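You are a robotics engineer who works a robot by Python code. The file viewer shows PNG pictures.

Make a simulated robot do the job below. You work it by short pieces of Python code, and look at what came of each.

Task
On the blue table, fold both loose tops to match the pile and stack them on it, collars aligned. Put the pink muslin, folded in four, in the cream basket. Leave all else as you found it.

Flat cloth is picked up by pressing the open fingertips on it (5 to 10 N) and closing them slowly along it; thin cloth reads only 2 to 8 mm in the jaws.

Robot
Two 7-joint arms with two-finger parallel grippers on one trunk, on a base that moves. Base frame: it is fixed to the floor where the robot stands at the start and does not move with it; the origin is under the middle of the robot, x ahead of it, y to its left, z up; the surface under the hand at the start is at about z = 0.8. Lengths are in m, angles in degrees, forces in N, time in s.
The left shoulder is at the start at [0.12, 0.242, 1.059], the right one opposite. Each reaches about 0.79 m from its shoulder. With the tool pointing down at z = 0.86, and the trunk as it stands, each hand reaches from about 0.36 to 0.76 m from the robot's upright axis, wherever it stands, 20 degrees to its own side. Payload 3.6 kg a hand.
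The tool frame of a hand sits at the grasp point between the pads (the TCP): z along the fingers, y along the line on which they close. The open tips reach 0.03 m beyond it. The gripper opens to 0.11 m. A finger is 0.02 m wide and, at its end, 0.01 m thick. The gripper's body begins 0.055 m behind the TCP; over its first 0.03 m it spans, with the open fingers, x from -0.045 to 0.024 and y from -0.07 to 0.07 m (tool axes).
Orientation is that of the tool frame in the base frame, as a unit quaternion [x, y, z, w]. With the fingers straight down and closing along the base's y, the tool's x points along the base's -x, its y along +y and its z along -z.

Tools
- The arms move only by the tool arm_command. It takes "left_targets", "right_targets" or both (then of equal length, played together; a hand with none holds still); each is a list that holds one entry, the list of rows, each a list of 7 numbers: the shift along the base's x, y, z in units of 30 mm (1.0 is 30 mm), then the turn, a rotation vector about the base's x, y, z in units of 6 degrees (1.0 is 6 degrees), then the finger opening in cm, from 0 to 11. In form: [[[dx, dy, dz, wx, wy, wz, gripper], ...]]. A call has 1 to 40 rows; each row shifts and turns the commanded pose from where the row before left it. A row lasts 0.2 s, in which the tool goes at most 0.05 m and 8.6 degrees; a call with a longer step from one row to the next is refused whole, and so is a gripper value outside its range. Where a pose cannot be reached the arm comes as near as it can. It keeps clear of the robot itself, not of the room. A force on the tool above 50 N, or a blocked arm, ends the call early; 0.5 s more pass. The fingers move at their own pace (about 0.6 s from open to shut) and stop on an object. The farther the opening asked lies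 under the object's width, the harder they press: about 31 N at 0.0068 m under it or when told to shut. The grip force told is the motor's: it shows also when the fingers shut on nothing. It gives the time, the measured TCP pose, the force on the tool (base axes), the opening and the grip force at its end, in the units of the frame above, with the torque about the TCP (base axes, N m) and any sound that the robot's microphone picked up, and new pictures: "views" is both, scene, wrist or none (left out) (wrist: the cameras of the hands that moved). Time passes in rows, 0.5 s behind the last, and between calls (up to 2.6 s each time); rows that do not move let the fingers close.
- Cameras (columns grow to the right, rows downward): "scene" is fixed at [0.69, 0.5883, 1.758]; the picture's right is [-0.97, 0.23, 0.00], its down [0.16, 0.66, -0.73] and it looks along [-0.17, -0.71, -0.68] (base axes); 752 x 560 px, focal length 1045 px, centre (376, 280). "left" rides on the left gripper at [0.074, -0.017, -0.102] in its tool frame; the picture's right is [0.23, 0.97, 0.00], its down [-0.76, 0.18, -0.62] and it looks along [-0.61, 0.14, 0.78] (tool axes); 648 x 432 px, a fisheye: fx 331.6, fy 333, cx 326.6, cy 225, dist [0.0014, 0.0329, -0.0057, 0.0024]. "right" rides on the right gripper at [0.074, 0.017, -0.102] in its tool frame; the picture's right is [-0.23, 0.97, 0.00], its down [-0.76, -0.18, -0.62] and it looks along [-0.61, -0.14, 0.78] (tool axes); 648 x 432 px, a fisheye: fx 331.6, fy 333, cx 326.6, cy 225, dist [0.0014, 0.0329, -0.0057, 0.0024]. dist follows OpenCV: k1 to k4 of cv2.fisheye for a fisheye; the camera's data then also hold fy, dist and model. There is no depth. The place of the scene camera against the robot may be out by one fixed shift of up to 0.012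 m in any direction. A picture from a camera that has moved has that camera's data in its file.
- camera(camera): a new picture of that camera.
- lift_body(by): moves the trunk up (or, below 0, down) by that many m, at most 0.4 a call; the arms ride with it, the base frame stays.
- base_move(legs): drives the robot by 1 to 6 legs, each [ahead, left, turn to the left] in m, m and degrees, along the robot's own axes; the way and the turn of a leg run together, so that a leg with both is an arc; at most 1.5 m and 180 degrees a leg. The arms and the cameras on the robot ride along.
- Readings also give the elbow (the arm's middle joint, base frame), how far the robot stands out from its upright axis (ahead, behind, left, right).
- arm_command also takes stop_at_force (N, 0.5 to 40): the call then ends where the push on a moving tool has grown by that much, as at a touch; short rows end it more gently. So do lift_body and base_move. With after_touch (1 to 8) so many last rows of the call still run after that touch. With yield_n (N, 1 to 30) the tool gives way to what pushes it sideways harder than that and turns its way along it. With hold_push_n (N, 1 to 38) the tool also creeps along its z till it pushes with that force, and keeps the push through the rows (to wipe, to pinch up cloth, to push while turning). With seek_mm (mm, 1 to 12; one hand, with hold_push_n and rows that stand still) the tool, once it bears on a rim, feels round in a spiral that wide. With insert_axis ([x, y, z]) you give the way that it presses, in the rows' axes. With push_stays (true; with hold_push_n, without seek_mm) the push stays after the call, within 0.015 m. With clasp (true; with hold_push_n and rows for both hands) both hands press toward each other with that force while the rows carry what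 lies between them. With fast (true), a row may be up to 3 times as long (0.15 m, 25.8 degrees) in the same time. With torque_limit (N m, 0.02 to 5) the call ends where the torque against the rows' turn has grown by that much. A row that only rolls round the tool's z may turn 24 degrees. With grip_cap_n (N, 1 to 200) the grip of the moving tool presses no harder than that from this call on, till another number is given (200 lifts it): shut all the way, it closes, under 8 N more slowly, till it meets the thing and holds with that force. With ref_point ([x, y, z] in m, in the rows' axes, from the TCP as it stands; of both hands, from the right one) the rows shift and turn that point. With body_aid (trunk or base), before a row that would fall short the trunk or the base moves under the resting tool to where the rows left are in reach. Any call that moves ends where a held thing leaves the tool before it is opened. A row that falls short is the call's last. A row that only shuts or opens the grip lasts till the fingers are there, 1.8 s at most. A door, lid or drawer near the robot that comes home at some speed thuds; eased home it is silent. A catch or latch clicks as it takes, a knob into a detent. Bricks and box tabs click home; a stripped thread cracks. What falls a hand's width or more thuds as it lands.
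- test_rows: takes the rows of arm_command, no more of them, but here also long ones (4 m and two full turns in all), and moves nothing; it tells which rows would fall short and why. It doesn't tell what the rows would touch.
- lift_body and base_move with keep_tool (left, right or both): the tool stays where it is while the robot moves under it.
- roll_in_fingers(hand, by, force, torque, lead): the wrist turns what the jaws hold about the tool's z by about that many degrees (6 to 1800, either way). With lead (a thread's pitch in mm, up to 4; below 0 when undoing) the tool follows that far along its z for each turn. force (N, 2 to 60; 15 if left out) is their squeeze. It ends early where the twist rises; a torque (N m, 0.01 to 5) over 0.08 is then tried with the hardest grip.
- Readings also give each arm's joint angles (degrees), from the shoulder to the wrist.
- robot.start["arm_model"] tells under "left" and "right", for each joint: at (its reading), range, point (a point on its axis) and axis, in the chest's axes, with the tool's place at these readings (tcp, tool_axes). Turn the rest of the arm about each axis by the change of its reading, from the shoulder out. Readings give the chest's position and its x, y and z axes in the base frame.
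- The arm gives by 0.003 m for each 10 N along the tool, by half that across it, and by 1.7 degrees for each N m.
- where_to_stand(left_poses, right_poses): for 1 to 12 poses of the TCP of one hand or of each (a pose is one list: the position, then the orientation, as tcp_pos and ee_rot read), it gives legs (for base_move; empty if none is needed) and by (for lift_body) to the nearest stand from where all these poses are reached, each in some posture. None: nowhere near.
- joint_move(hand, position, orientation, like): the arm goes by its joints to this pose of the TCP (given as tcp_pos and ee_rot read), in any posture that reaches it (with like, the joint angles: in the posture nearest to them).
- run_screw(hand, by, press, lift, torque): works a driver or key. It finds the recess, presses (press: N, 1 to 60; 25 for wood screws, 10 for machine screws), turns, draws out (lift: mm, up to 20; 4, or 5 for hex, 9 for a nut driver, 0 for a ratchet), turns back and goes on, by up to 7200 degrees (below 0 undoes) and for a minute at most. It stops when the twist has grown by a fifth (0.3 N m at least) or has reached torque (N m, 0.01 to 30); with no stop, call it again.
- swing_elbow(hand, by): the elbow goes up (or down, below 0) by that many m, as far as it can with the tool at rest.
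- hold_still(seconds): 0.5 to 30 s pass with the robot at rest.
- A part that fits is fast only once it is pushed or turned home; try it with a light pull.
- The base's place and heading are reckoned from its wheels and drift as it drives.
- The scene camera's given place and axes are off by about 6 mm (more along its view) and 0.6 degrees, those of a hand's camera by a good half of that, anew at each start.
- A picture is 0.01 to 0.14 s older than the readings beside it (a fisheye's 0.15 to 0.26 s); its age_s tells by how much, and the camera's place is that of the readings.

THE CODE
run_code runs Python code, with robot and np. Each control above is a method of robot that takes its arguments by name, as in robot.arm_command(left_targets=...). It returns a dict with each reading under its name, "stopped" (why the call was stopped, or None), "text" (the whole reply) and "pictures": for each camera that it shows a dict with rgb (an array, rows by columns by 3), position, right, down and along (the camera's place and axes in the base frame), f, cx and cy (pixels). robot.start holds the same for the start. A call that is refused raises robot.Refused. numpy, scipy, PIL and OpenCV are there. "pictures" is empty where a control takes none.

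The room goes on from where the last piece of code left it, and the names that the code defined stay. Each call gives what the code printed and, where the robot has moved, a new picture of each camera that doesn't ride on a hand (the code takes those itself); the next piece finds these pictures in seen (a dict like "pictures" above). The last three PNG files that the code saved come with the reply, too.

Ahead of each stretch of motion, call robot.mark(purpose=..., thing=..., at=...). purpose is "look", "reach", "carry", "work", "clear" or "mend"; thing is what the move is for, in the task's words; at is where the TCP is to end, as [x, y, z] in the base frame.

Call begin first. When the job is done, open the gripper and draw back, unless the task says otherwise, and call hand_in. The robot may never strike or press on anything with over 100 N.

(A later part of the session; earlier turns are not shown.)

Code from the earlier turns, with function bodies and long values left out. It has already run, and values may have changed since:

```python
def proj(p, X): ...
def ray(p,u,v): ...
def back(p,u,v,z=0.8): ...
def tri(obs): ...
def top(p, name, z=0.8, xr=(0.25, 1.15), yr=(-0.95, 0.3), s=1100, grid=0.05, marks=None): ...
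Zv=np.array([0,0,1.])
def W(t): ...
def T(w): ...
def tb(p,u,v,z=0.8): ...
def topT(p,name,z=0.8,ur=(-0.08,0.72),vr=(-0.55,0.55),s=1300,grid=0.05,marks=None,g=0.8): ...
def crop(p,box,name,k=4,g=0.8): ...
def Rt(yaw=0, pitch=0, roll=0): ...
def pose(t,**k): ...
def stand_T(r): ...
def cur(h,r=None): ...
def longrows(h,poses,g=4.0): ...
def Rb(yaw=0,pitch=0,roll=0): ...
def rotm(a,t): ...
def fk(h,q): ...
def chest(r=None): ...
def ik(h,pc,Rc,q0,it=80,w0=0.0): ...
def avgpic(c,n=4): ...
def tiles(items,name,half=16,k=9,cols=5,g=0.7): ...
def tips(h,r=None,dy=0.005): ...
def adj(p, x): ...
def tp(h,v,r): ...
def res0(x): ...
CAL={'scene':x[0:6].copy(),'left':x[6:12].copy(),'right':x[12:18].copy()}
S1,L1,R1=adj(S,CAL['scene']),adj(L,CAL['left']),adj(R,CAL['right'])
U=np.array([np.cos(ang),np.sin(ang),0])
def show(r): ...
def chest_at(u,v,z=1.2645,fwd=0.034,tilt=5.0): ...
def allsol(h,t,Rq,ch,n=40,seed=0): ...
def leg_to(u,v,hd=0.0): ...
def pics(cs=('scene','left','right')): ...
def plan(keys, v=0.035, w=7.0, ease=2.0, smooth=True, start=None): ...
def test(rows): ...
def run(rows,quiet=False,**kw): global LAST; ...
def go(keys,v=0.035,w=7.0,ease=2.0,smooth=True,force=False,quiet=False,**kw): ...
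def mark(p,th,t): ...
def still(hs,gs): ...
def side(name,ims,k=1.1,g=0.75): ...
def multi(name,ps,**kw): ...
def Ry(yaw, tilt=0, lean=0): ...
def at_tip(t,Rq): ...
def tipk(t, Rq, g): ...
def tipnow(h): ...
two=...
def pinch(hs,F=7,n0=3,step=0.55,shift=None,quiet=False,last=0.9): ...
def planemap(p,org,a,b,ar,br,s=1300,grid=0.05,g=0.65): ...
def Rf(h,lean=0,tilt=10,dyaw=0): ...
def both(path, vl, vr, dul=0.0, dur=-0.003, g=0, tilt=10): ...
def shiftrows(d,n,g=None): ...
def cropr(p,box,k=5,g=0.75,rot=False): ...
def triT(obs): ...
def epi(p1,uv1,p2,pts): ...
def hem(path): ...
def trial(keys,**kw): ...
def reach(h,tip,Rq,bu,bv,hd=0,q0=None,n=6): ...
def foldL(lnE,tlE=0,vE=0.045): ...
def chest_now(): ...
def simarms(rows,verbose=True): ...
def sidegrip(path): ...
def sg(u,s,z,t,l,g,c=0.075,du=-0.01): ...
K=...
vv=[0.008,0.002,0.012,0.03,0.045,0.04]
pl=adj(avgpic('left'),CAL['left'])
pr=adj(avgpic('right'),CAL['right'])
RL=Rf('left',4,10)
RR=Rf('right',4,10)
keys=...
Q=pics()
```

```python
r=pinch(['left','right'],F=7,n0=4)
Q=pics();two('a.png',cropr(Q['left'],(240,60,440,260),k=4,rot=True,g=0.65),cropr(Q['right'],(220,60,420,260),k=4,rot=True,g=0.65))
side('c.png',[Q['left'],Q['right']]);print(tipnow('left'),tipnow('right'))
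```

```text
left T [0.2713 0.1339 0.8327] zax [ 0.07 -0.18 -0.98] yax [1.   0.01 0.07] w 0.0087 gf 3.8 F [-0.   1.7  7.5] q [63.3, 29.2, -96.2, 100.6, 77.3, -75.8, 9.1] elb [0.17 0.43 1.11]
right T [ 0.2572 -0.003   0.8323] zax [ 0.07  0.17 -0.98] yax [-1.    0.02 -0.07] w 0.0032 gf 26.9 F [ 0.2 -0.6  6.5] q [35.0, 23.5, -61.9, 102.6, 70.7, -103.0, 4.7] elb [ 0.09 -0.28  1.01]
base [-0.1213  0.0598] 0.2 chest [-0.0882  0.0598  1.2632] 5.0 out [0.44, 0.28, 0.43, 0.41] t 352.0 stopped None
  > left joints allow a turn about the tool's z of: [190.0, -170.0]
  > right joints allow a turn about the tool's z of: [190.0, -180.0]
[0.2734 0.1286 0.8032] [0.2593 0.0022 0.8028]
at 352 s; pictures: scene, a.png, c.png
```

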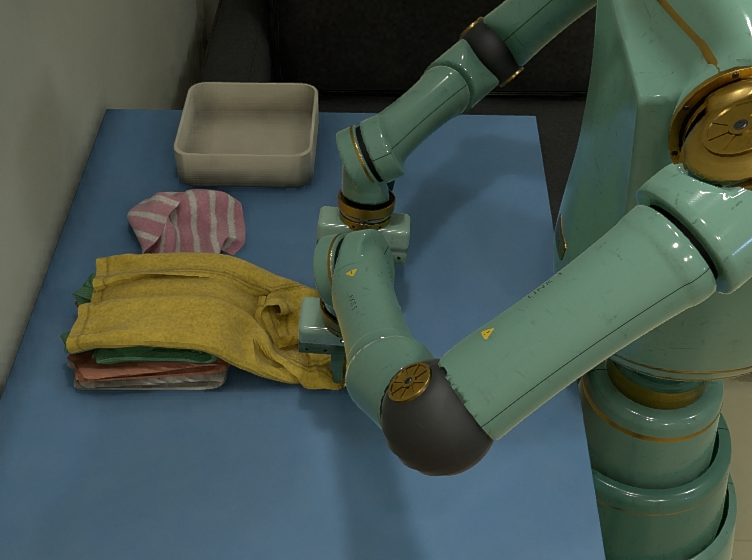

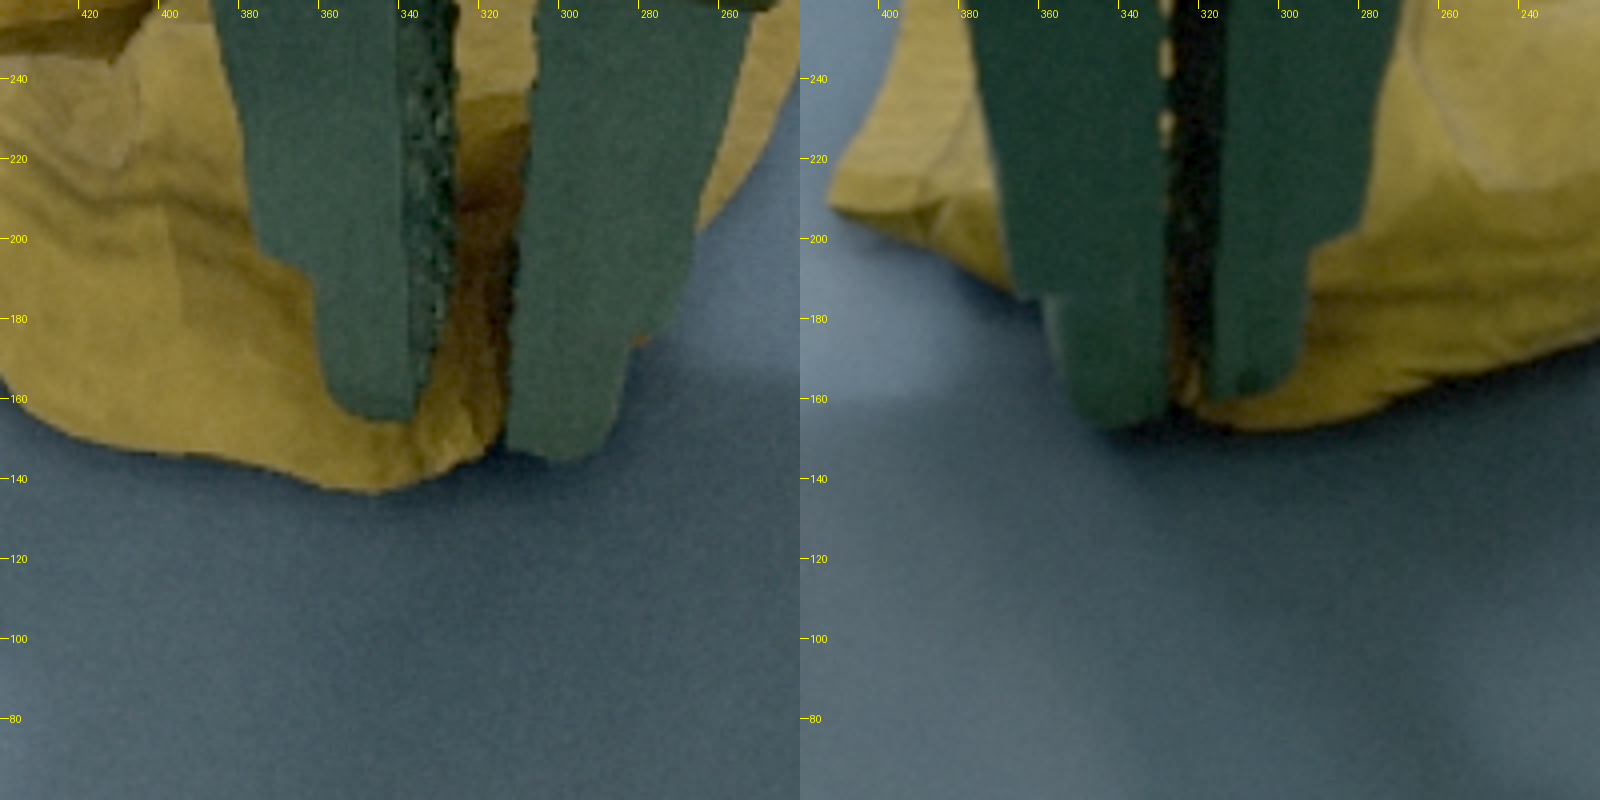

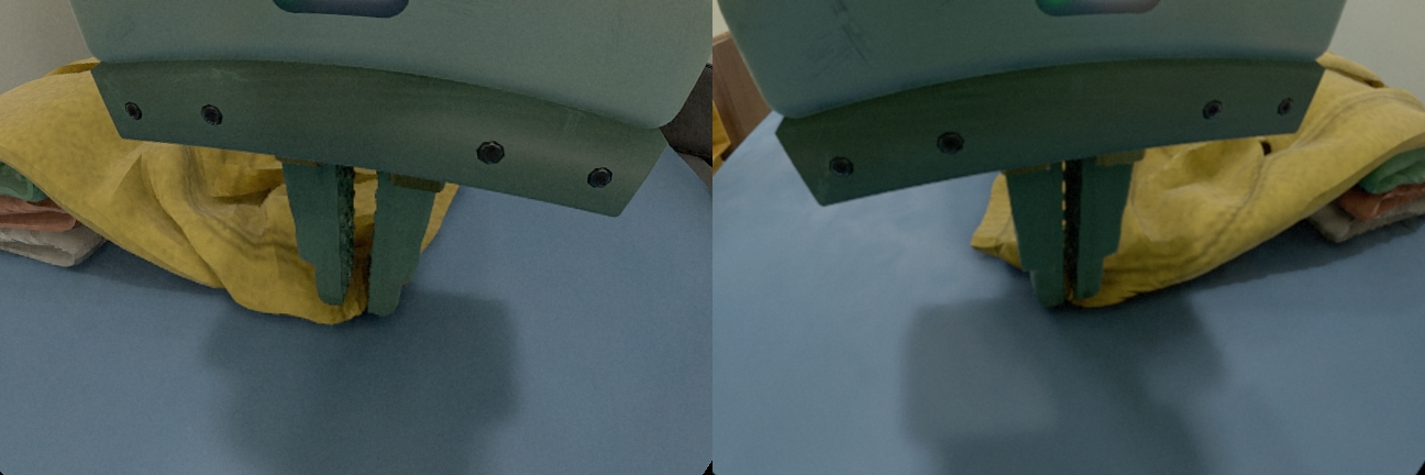

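```python
def two_f(path,tilt=10):
    # rows: uL,uR,vL,vR,z,lean,grip
    return {'left':[tipk([a,vl,z],Rf('left',ln,tilt),g) for a,b,vl,vr,z,ln,g in path],'right':[tipk([b,vr,z],Rf('right',ln,tilt),g) for a,b,vl,vr,z,ln,g in path]}
P=[(0.277,0.263,0.130,0.002,0.85,4,0),(0.305,0.295,0.133,0.003,0.955,6,0),(0.365,0.36,0.136,0.005,1.018,10,0),(0.43,0.428,0.138,0.006,1.036,15,0),(0.492,0.493,0.138,0.006,1.012,21,0),(0.532,0.535,0.138,0.006,0.962,27,0),(0.548,0.551,0.138,0.006,0.922,30,0)]
mark('work','yellow top: fold collar half over',[0.533,0.143,0.948])
go(two_f(P),v=[0.025,0.03,0.03,0.028,0.025,0.022,0.018])
Q=pics()
side('c.png',[Q['left'],Q['right']]);crop(Q['scene'],(0,140,400,440),'a.png',k=4)
```

```text
test 21 rows (x1): every row is in reach
left T [0.532  0.1421 0.9439] zax [ 0.5  -0.15 -0.86] yax [0.87 0.09 0.49] w 0.0029 gf 19.8 F [-0.9  0.1 -0.2] q [75.0, 15.2, -84.2, 61.5, 71.8, -64.4, -15.9] elb [0.22 0.36 1.16]
right T [0.5361 0.0028 0.9447] zax [ 0.5   0.15 -0.86] yax [-0.87  0.09 -0.49] w 0.0032 gf 26.1 F [ 0.4 -1.6  0.5] q [62.0, 6.2, -54.9, 57.5, 55.5, -77.4, -24.0] elb [ 0.2  -0.19  1.11]
base [-0.1213  0.0598] 0.2 chest [-0.0873  0.0596  1.2639] 5.0 out [0.68, 0.28, 0.36, 0.33] t 357.0 stopped None
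  > left joints allow a turn about the tool's z of: [160.0, -230.0]
  > right joints allow a turn about the tool's z of: [230.0, -150.0]
at 357 s; pictures: scene, c.png, a.png
```

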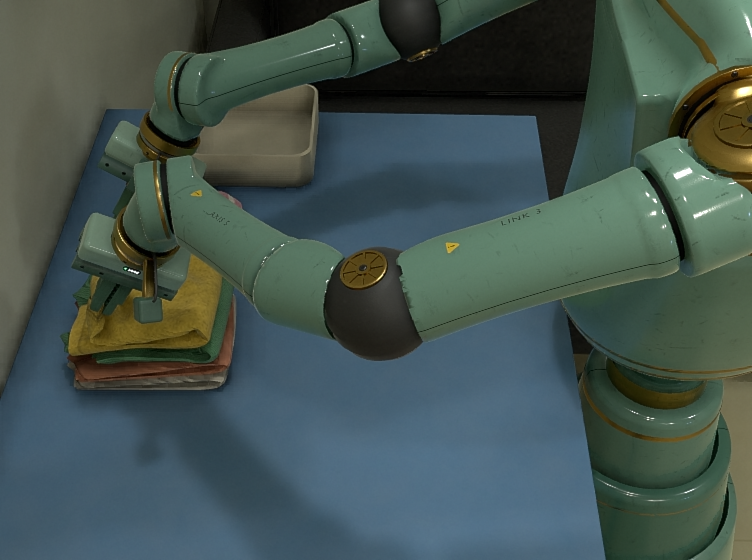

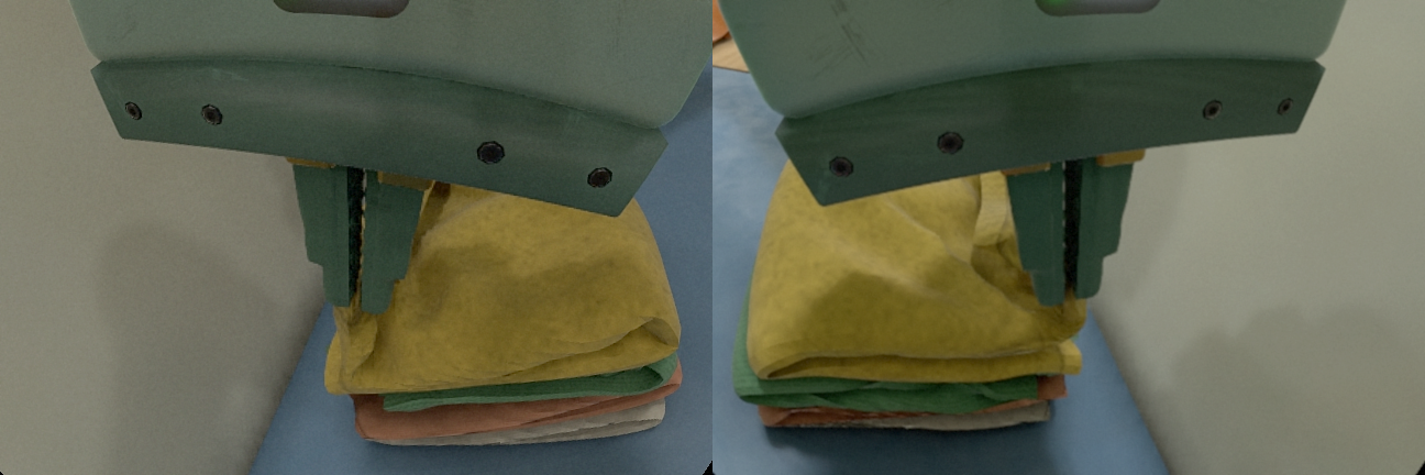

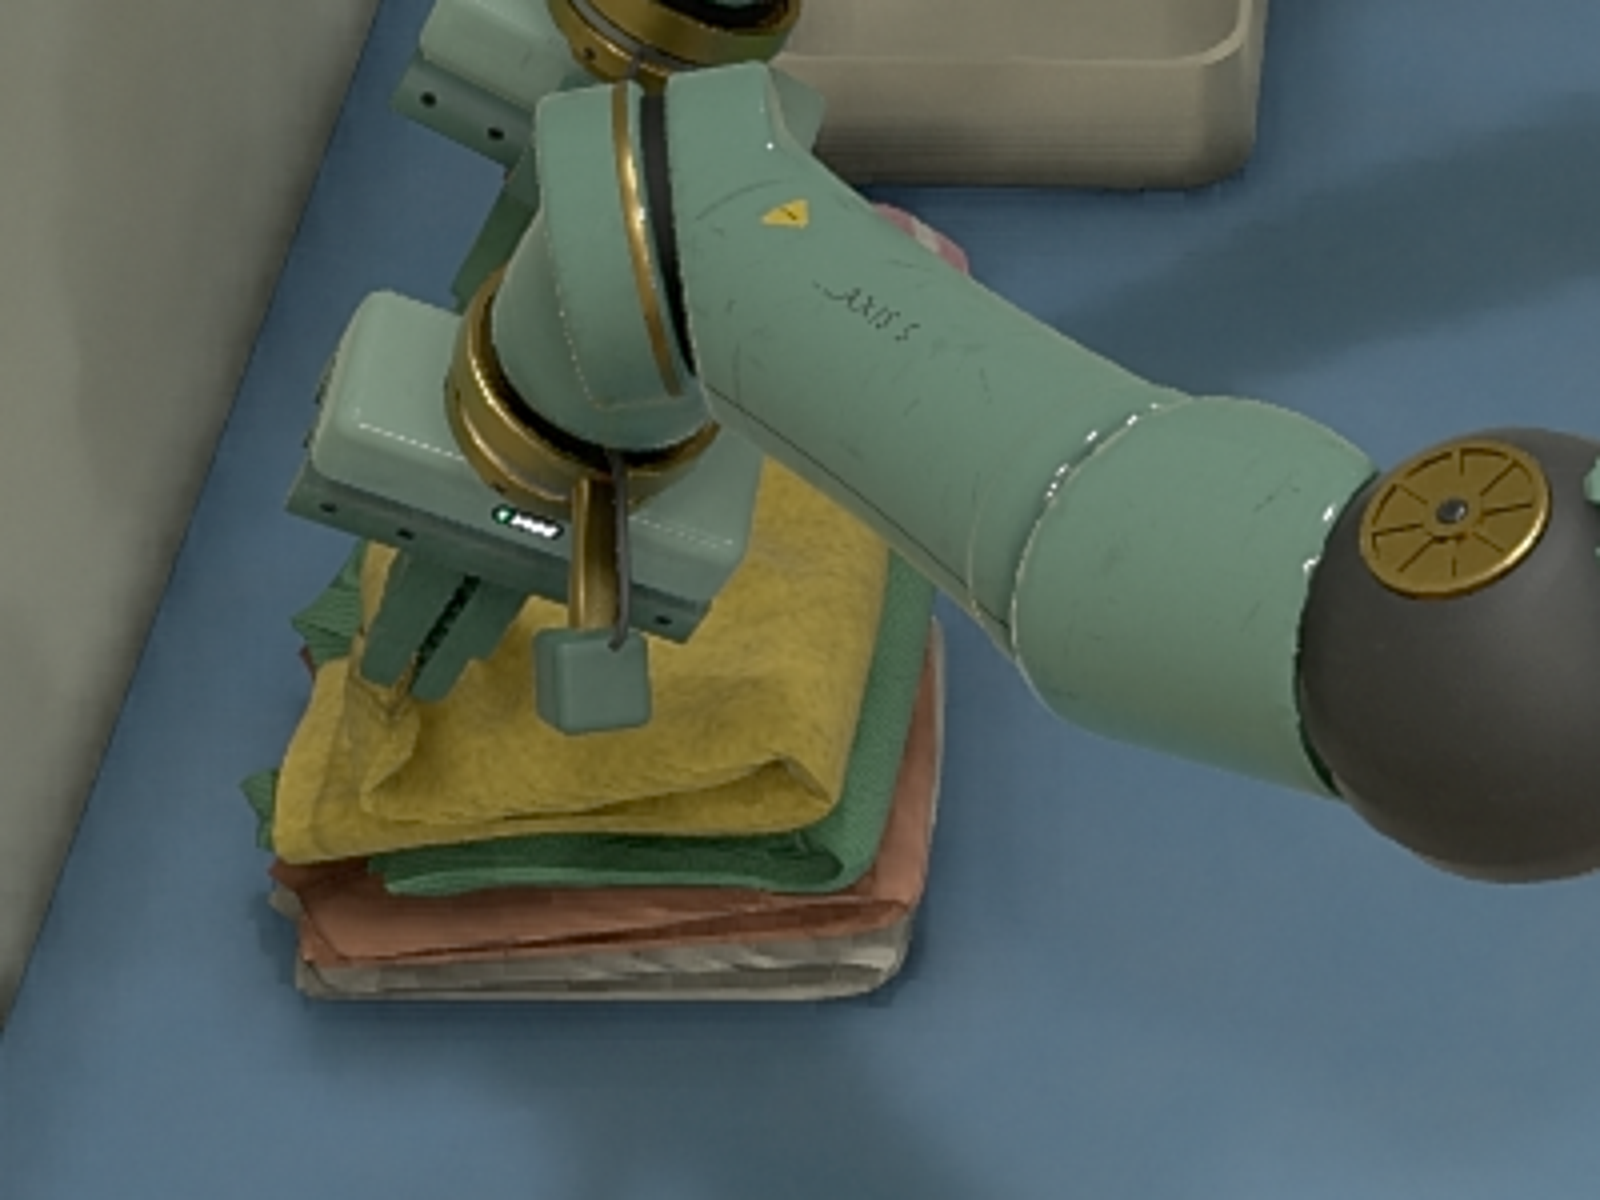

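```python
pl=adj(avgpic('left'),CAL['left']);pr=adj(avgpic('right'),CAL['right']);ps=adj(avgpic('scene'),CAL['scene'])
A=planemap(pl,W([0,0.153,0]),U,Zv,(0.38,0.66),(0.78,0.98),s=2800,grid=0.02)
B=planemap(pr,W([0,-0.003,0]),U,Zv,(0.38,0.66),(0.78,0.98),s=2800,grid=0.02)
two('a.png',A,B)
two('b.png',cropr(pl,(20,20,400,300),k=2,rot=True,g=0.65),cropr(pr,(280,20,648,300),k=2,rot=True,g=0.65))
print(tipnow('left'),tipnow('right'))
```

```text
[0.5469 0.1377 0.9182] [0.551  0.0073 0.919 ]
at 357 s; pictures: a.png, b.png
```

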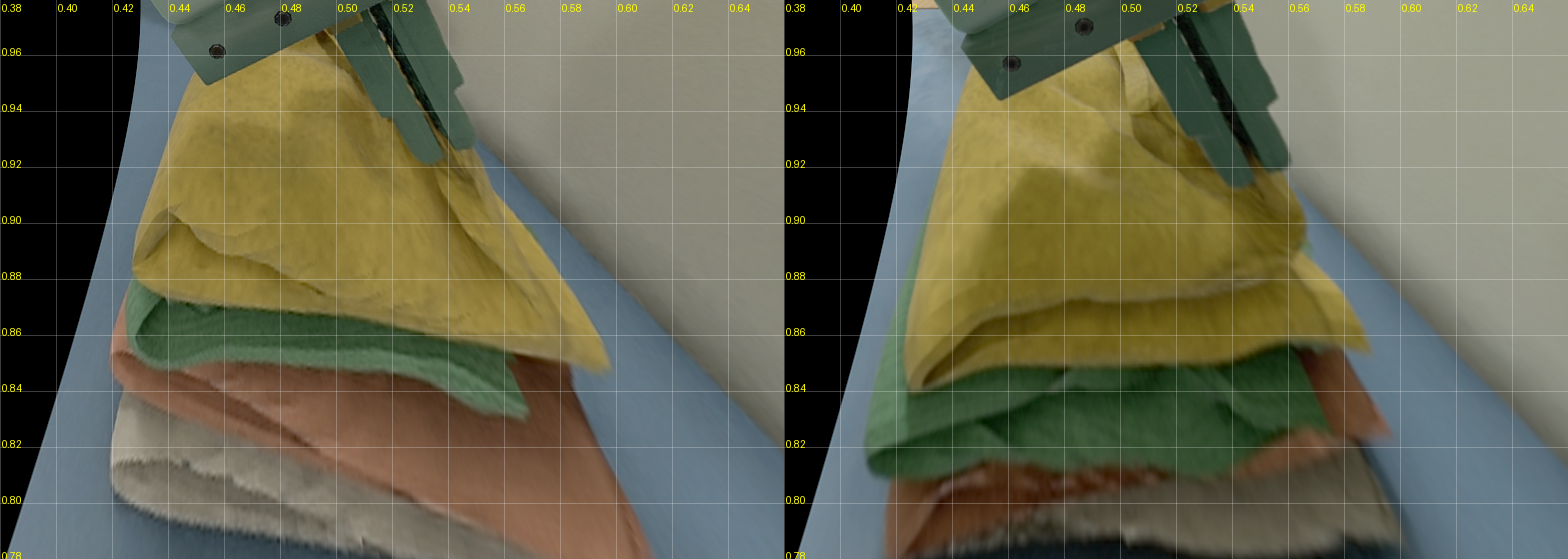

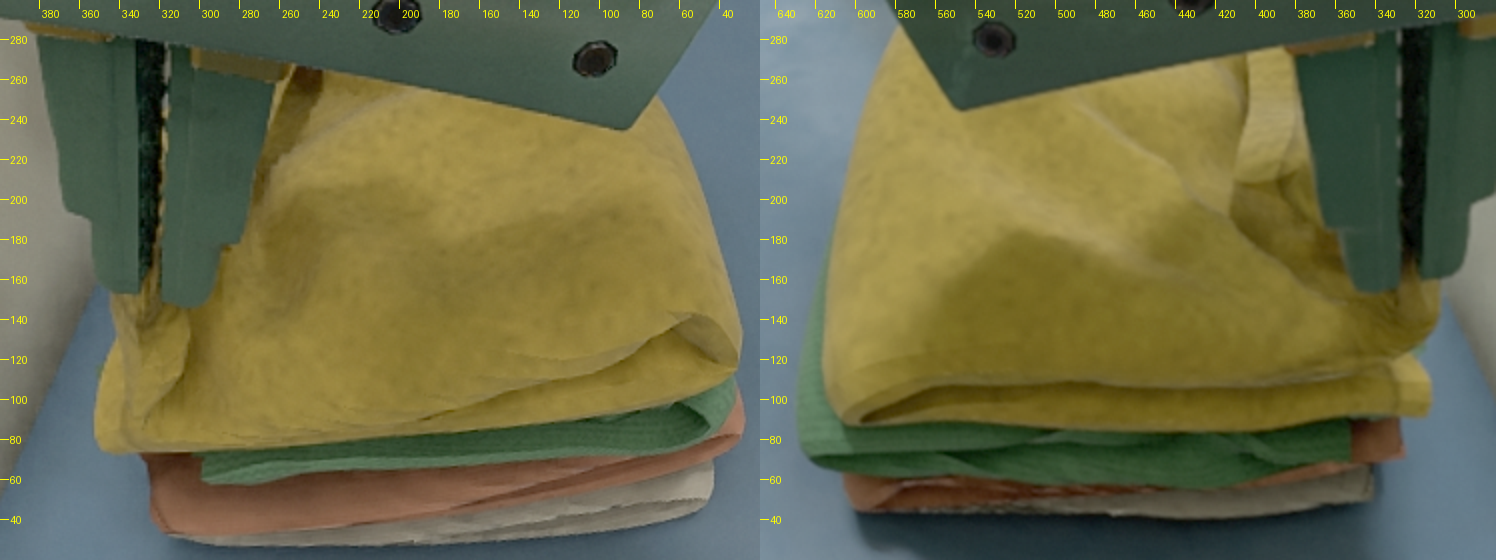

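```python
mark('work','yellow top: fold collar half over',[0.54,0.143,0.93])
P=[(0.556,0.559,0.138,0.006,0.905,33,0),(0.562,0.565,0.138,0.006,0.903,36,1.8),(0.584,0.587,0.138,0.006,0.902,42,2.2),(0.592,0.594,0.140,0.004,0.925,43,2.2)]
go(two_f(P),v=[0.01,0.002,0.009,0.014],quiet=True)
Q=pics()
side('c.png',[Q['left'],Q['right']]);crop(Q['scene'],(0,140,400,440),'a.png',k=4)
```

```text
test 11 rows (x1): every row is in reach
at 360 s; pictures: scene, c.png, a.png
```

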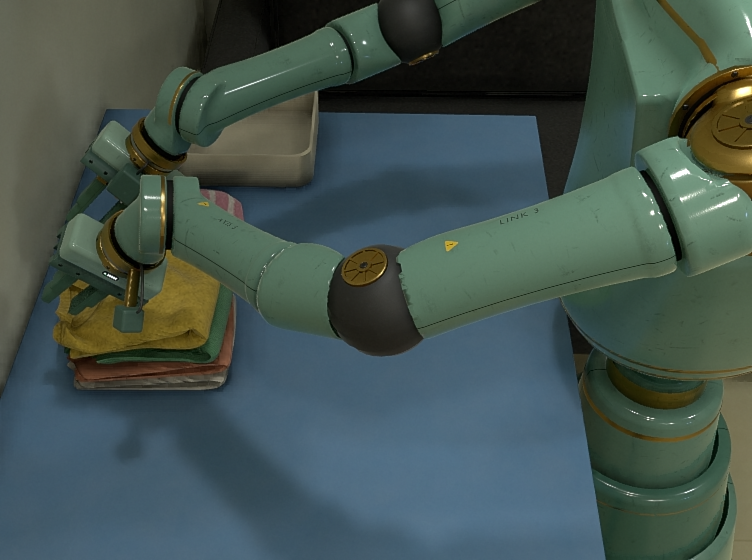

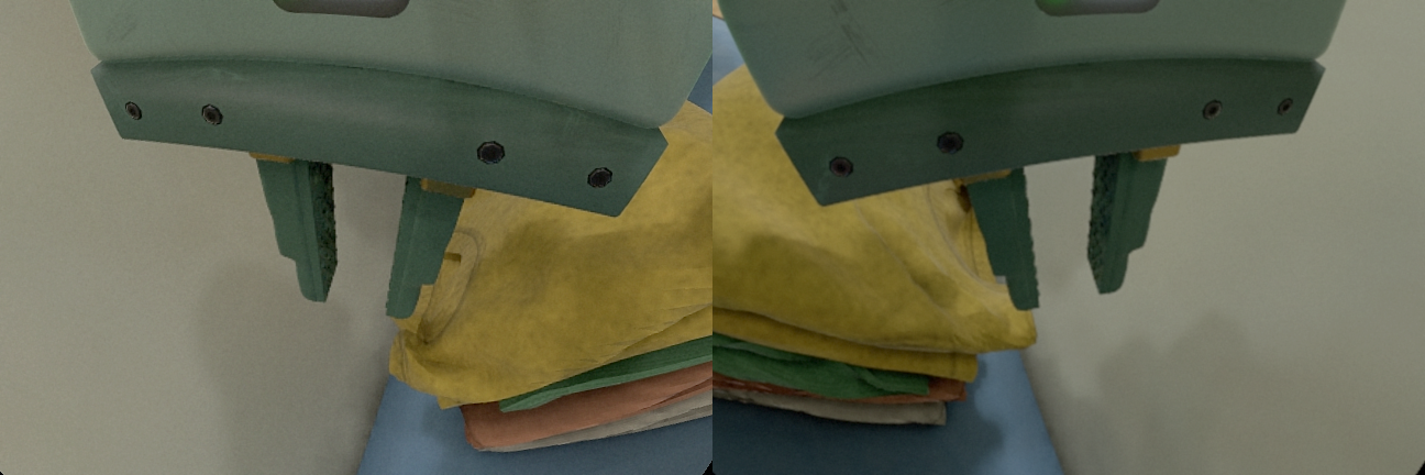

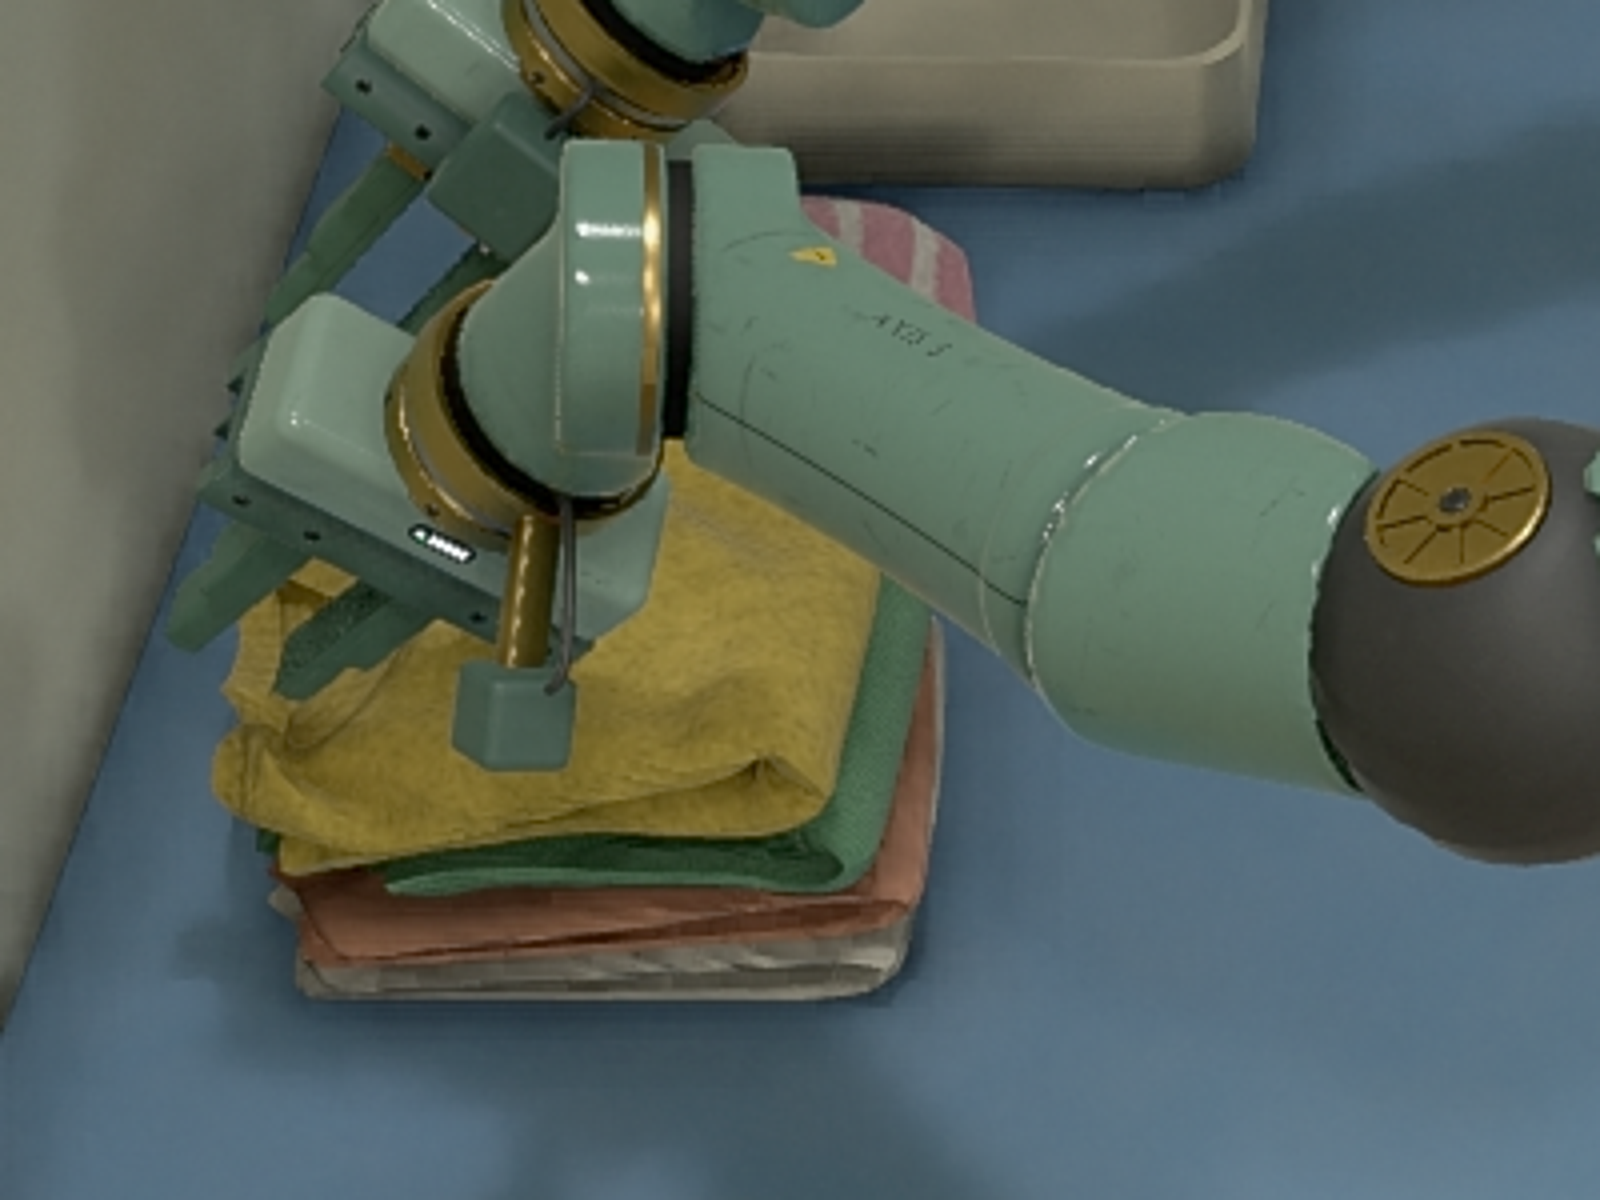

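```python
mark('clear','yellow top on the stack',[0.30,0.2,0.99])
keys={'left':[tipk([0.585,0.145,0.96],Rf('left',40,10),2.2),tipk([0.46,0.19,0.985],Ry(-60,12,18),2.6),tipk([0.30,0.20,0.96],Ry(-35,12,0),3.0)],
      'right':[tipk([0.585,-0.005,0.96],Rf('right',40,10),2.2),tipk([0.53,-0.09,0.965],Ry(50,18,-18),2.6),tipk([0.49,-0.15,0.93],Ry(10,18,0),3.0)]}
go(keys,v=[0.022,0.045,0.045],w=8)
Q=pics()
side('c.png',[Q['left'],Q['right']])
ps=adj(avgpic('scene'),CAL['scene']);pr=adj(avgpic('right'),CAL['right'])
crop(ps,(30,160,290,420),'a.png',k=5)
multi('b.png',[ps,pr],z=0.812,ur=(0.38,0.66),vr=(-0.28,-0.02),s=2900,grid=0.02)
```

```text
test 14 rows (x1): every row is in reach
left T [0.2952 0.2038 0.9892] zax [ 0.17 -0.11 -0.98] yax [0.57 0.82 0.01] w 0.0287 gf 0.0 F [-0.3  0.3  0. ] q [78.0, 43.9, -87.3, 120.2, 95.4, -95.4, 70.5] elb [0.16 0.5  1.19]
right T [ 0.4806 -0.1512  0.9585] zax [ 0.3   0.05 -0.95] yax [-0.17  0.98 -0.  ] w 0.029 gf 0.0 F [ 0.5 -0.9  0.4] q [49.3, 17.1, -28.6, 77.0, 66.7, -113.9, 50.7] elb [ 0.16 -0.26  1.06]
base [-0.1213  0.0598] 0.2 chest [-0.0873  0.0596  1.2637] 5.0 out [0.63, 0.28, 0.5, 0.39] t 363.3 stopped None
  > left joints allow a turn about the tool's z of: [240.0, -100.0]
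  > right joints allow a turn about the tool's z of: [160.0, -230.0]
at 363 s; pictures: scene, c.png, a.png, b.png
```

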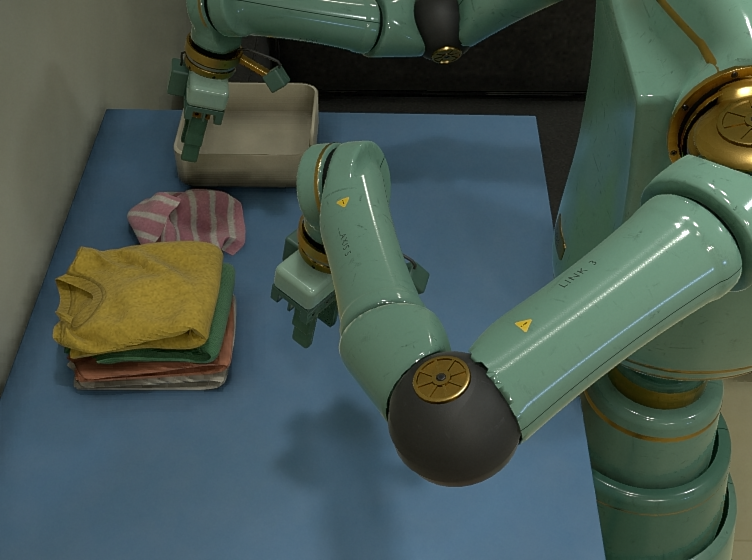

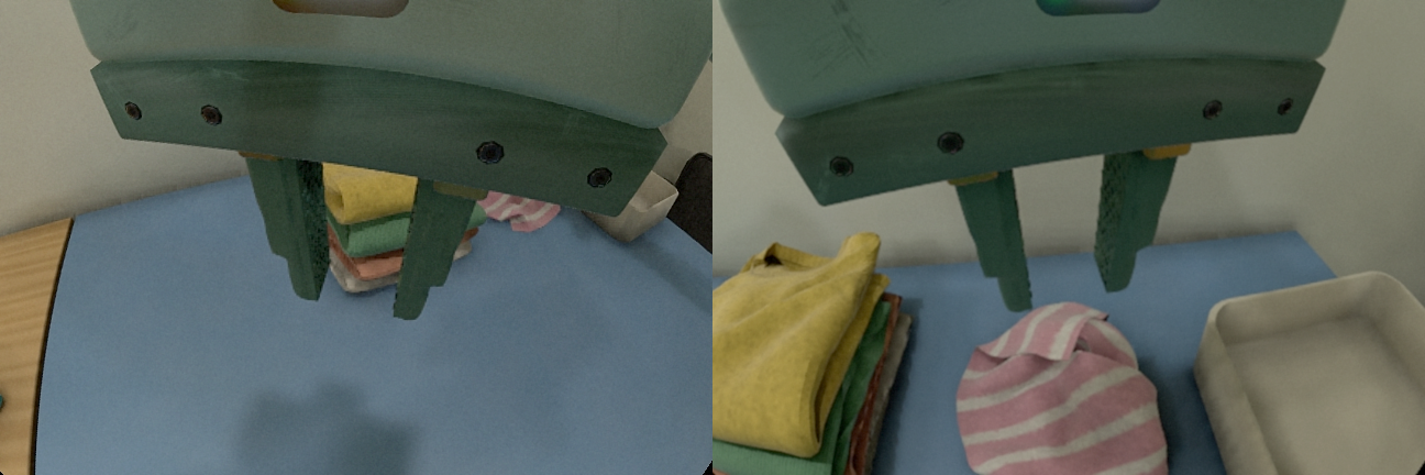

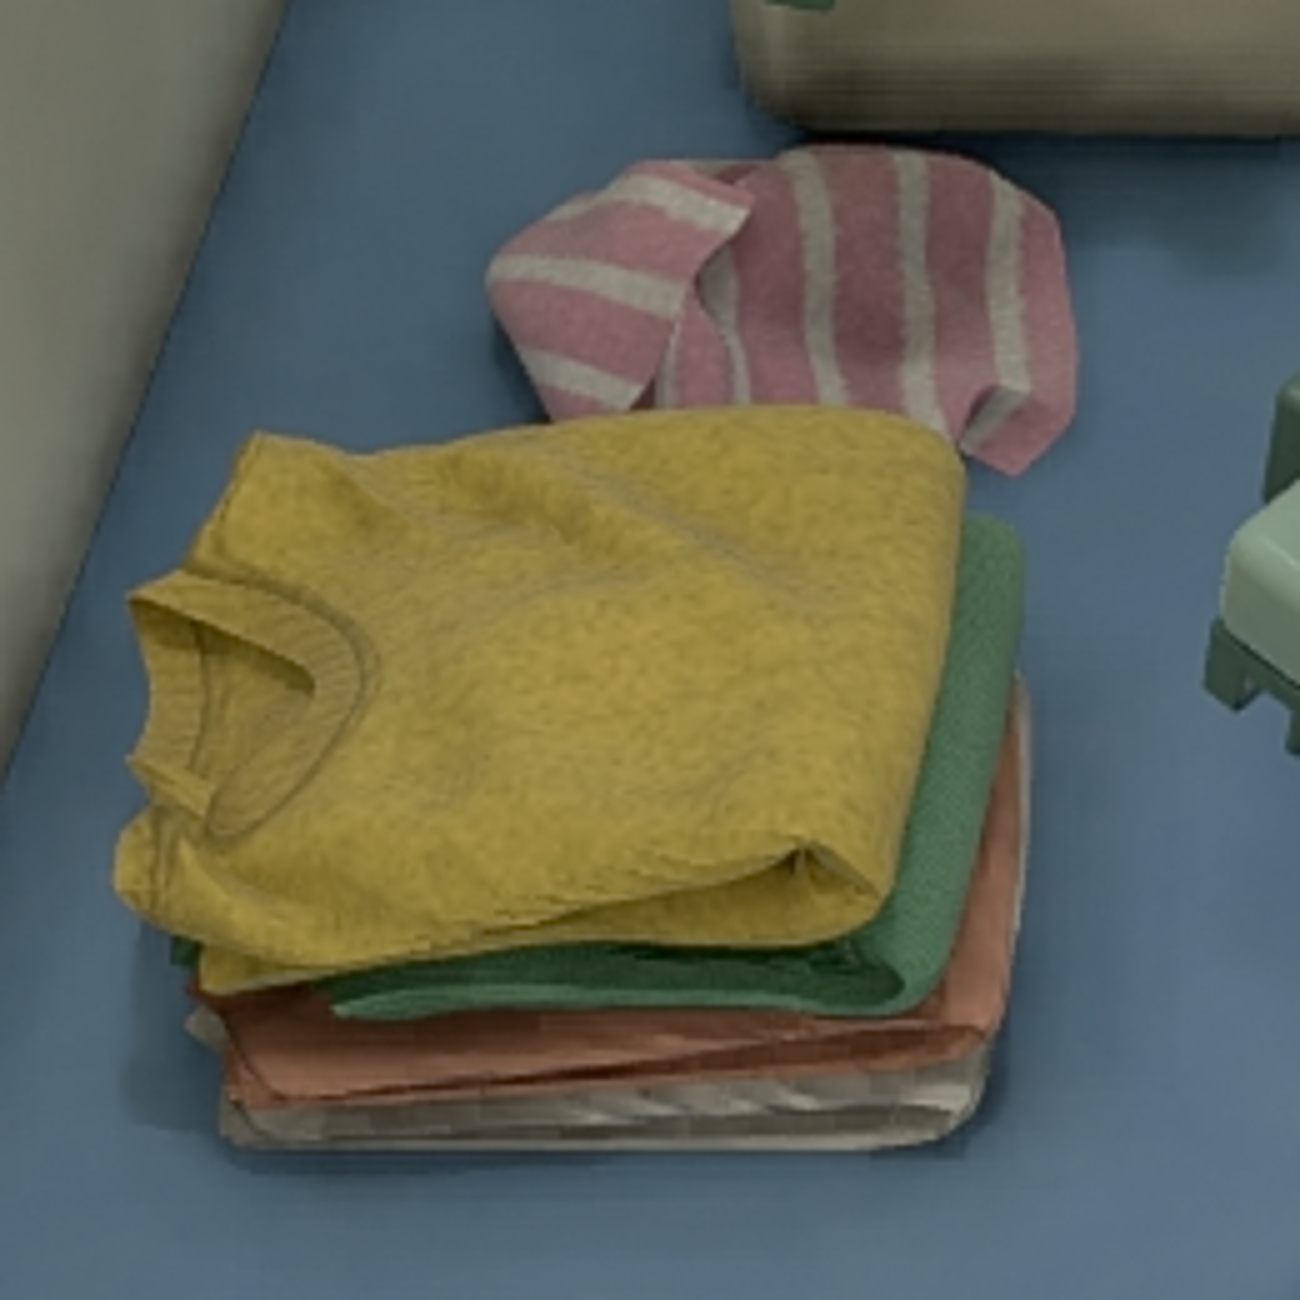

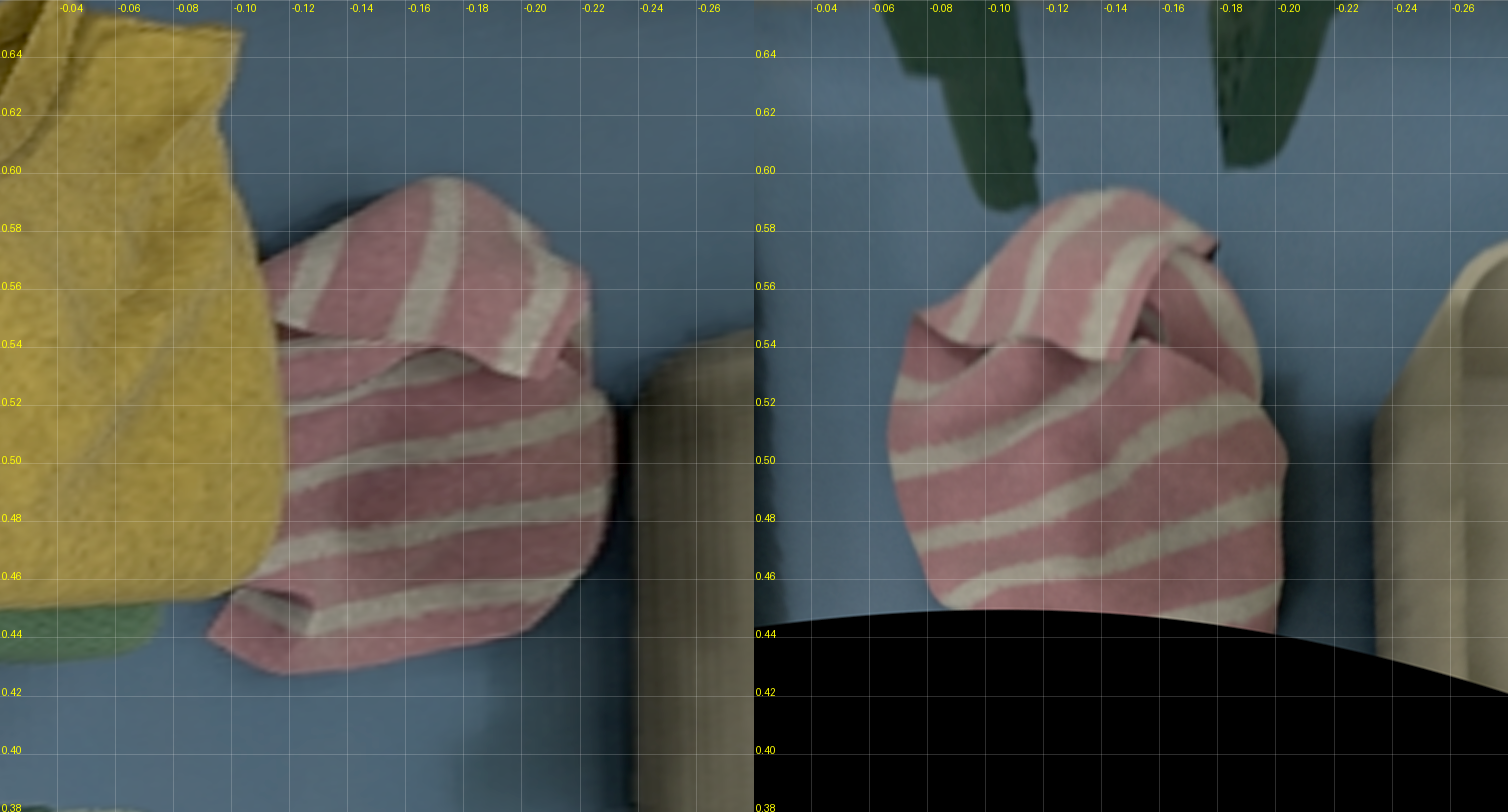

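```python
print('r collar tip',triT([(pr,590,210),(ps,55.5,279)]))
print('r shoulder',triT([(pr,497,218),(ps,81,247)]))
cropr(pr,(440,0,648,260),k=4,rot=True,g=0.7).save('a.png')
cropr(pr,(230,0,440,180),k=5,rot=True,g=0.7).save('b.png')
two('c.png',topT(ps,None,z=0.9,ur=(0.38,0.68),vr=(-0.06,0.22),s=2600,grid=0.02),topT(S1,None,z=0.836,ur=(0.38,0.68),vr=(-0.06,0.22),s=2600,grid=0.02))
```

```text
r collar tip (array([0.5982, 0.0872, 0.9147]), [array([-6.5, 20.6]), array([13.7, 11.5])])
r shoulder (array([ 0.6052, -0.0042,  0.8943]), [array([-2.1,  6.4]), array([3.4, 3.6])])
at 363 s; pictures: a.png, b.png, c.png
```

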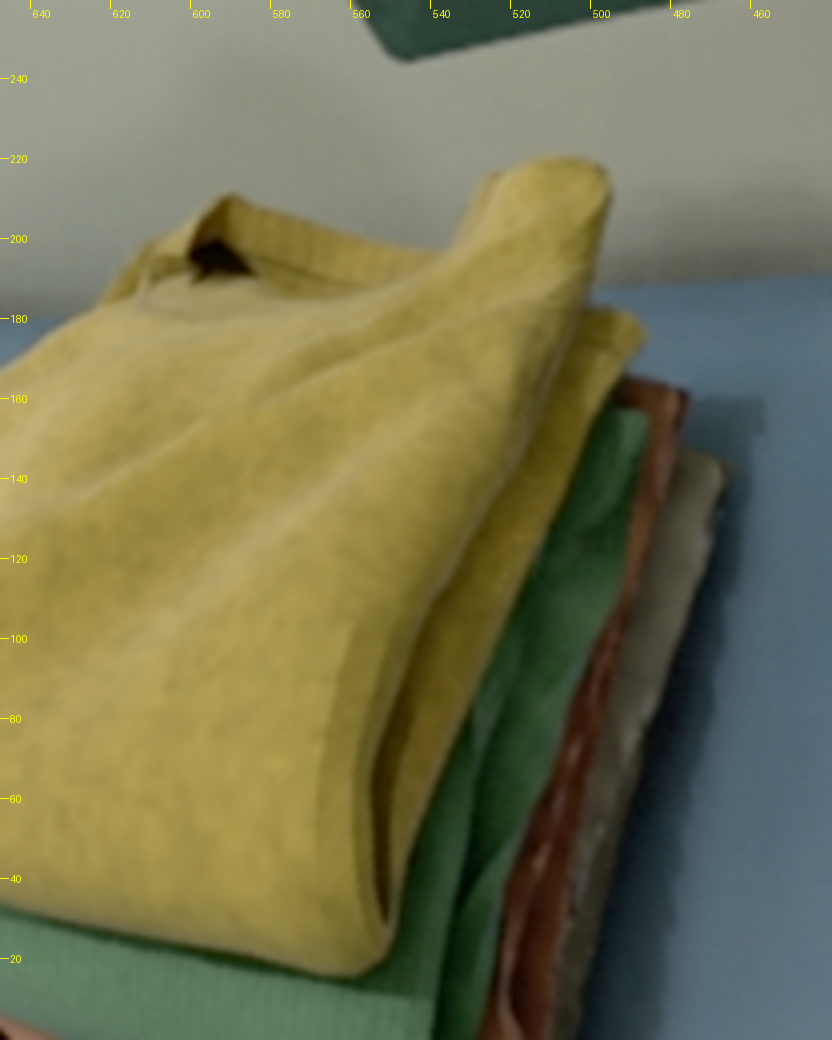

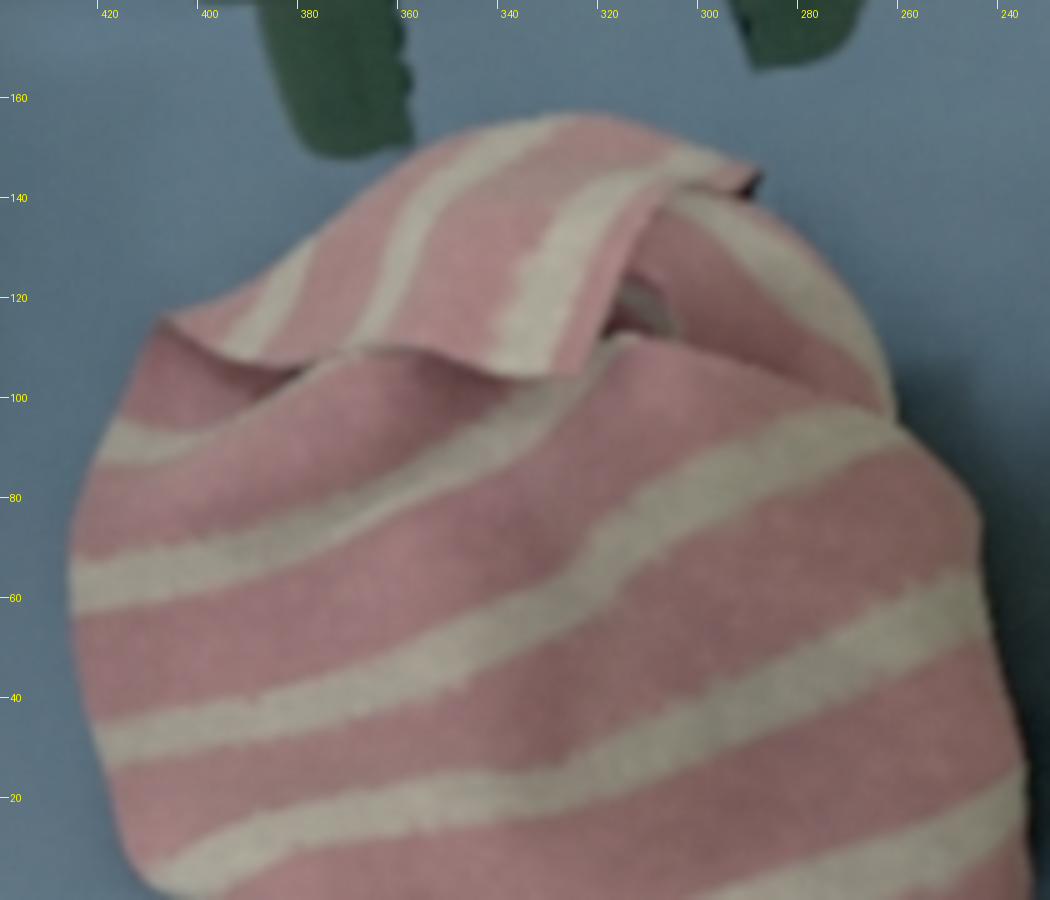

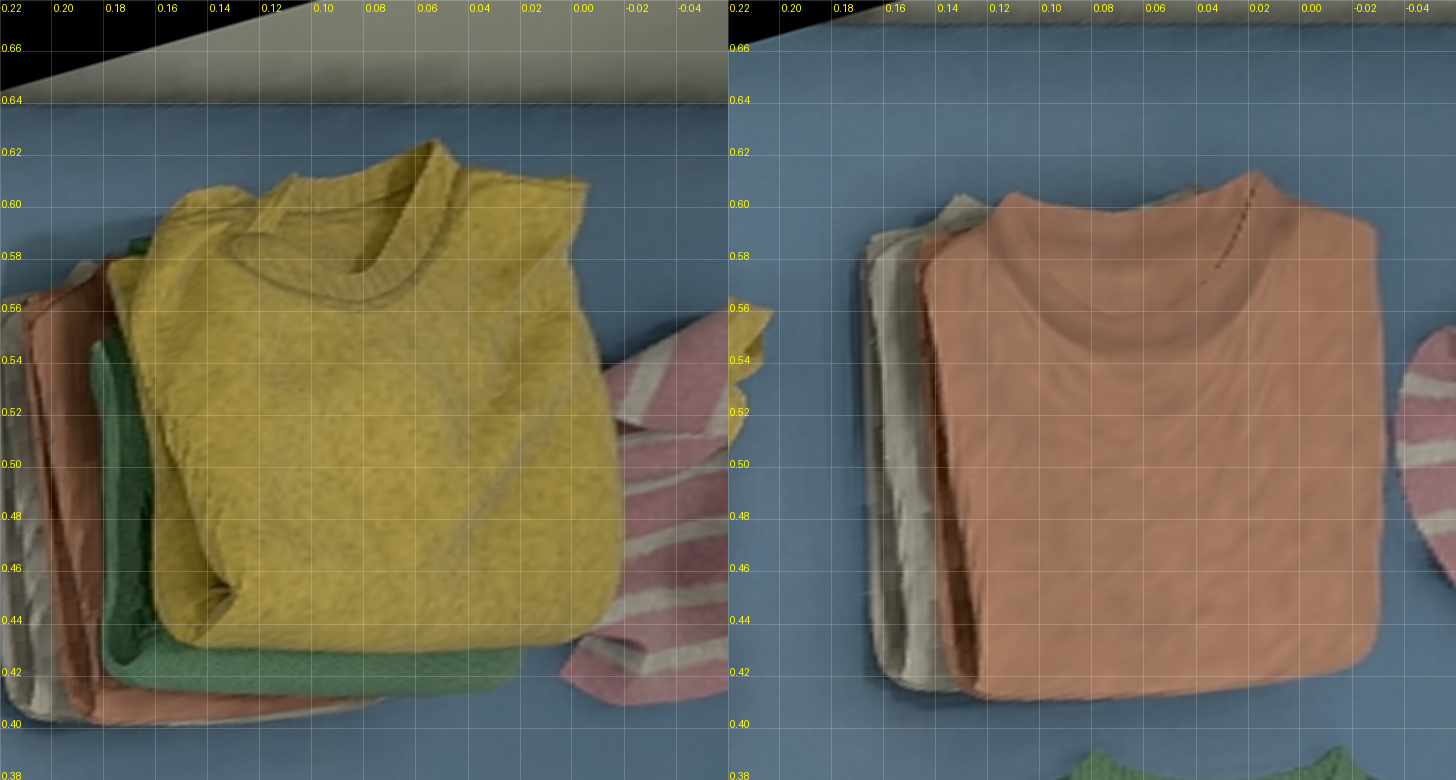

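```python
cropr(ps,(120,180,255,265),k=11,g=0.7).save('a.png')
for nm,a,b in [('B',(323.5,104.5),(180,201.5)),('s8',(334,104),(177.5,204.5)),('s7',(366,110),(166.5,220)),('s6',(390,108),(157,239)),('redge',(306,140),(160,193)),('ridge',(313,112),(178,197))]:
    print(nm,triT([(pr,*a),(ps,*b)]))
print([tb(ps,233,254,z) for z in (0.802,0.81)])
```

```text
B (array([ 0.5116, -0.1483,  0.8526]), [array([-1.2,  6.6]), array([2.7, 2. ])])
s8 (array([ 0.5132, -0.1415,  0.8522]), [array([-1.4,  7.9]), array([3.3, 2.4])])
s7 (array([ 0.5255, -0.1183,  0.8444]), [array([-1.4,  7. ]), array([3.2, 2.3])])
s6 (array([ 0.5364, -0.0966,  0.8291]), [array([-1.3,  6.7]), array([3.4, 2.3])])
redge (array([ 0.5413, -0.1629,  0.8539]), [array([-1.6,  6.6]), array([2.6, 2.6])])
ridge (array([ 0.5156, -0.1557,  0.8544]), [array([-1.2,  6.3]), array([2.5, 2. ])])
[array([ 0.4422, -0.1038,  0.802 ]), array([ 0.4404, -0.0951,  0.81  ])]
at 363 s; pictures: a.png
```

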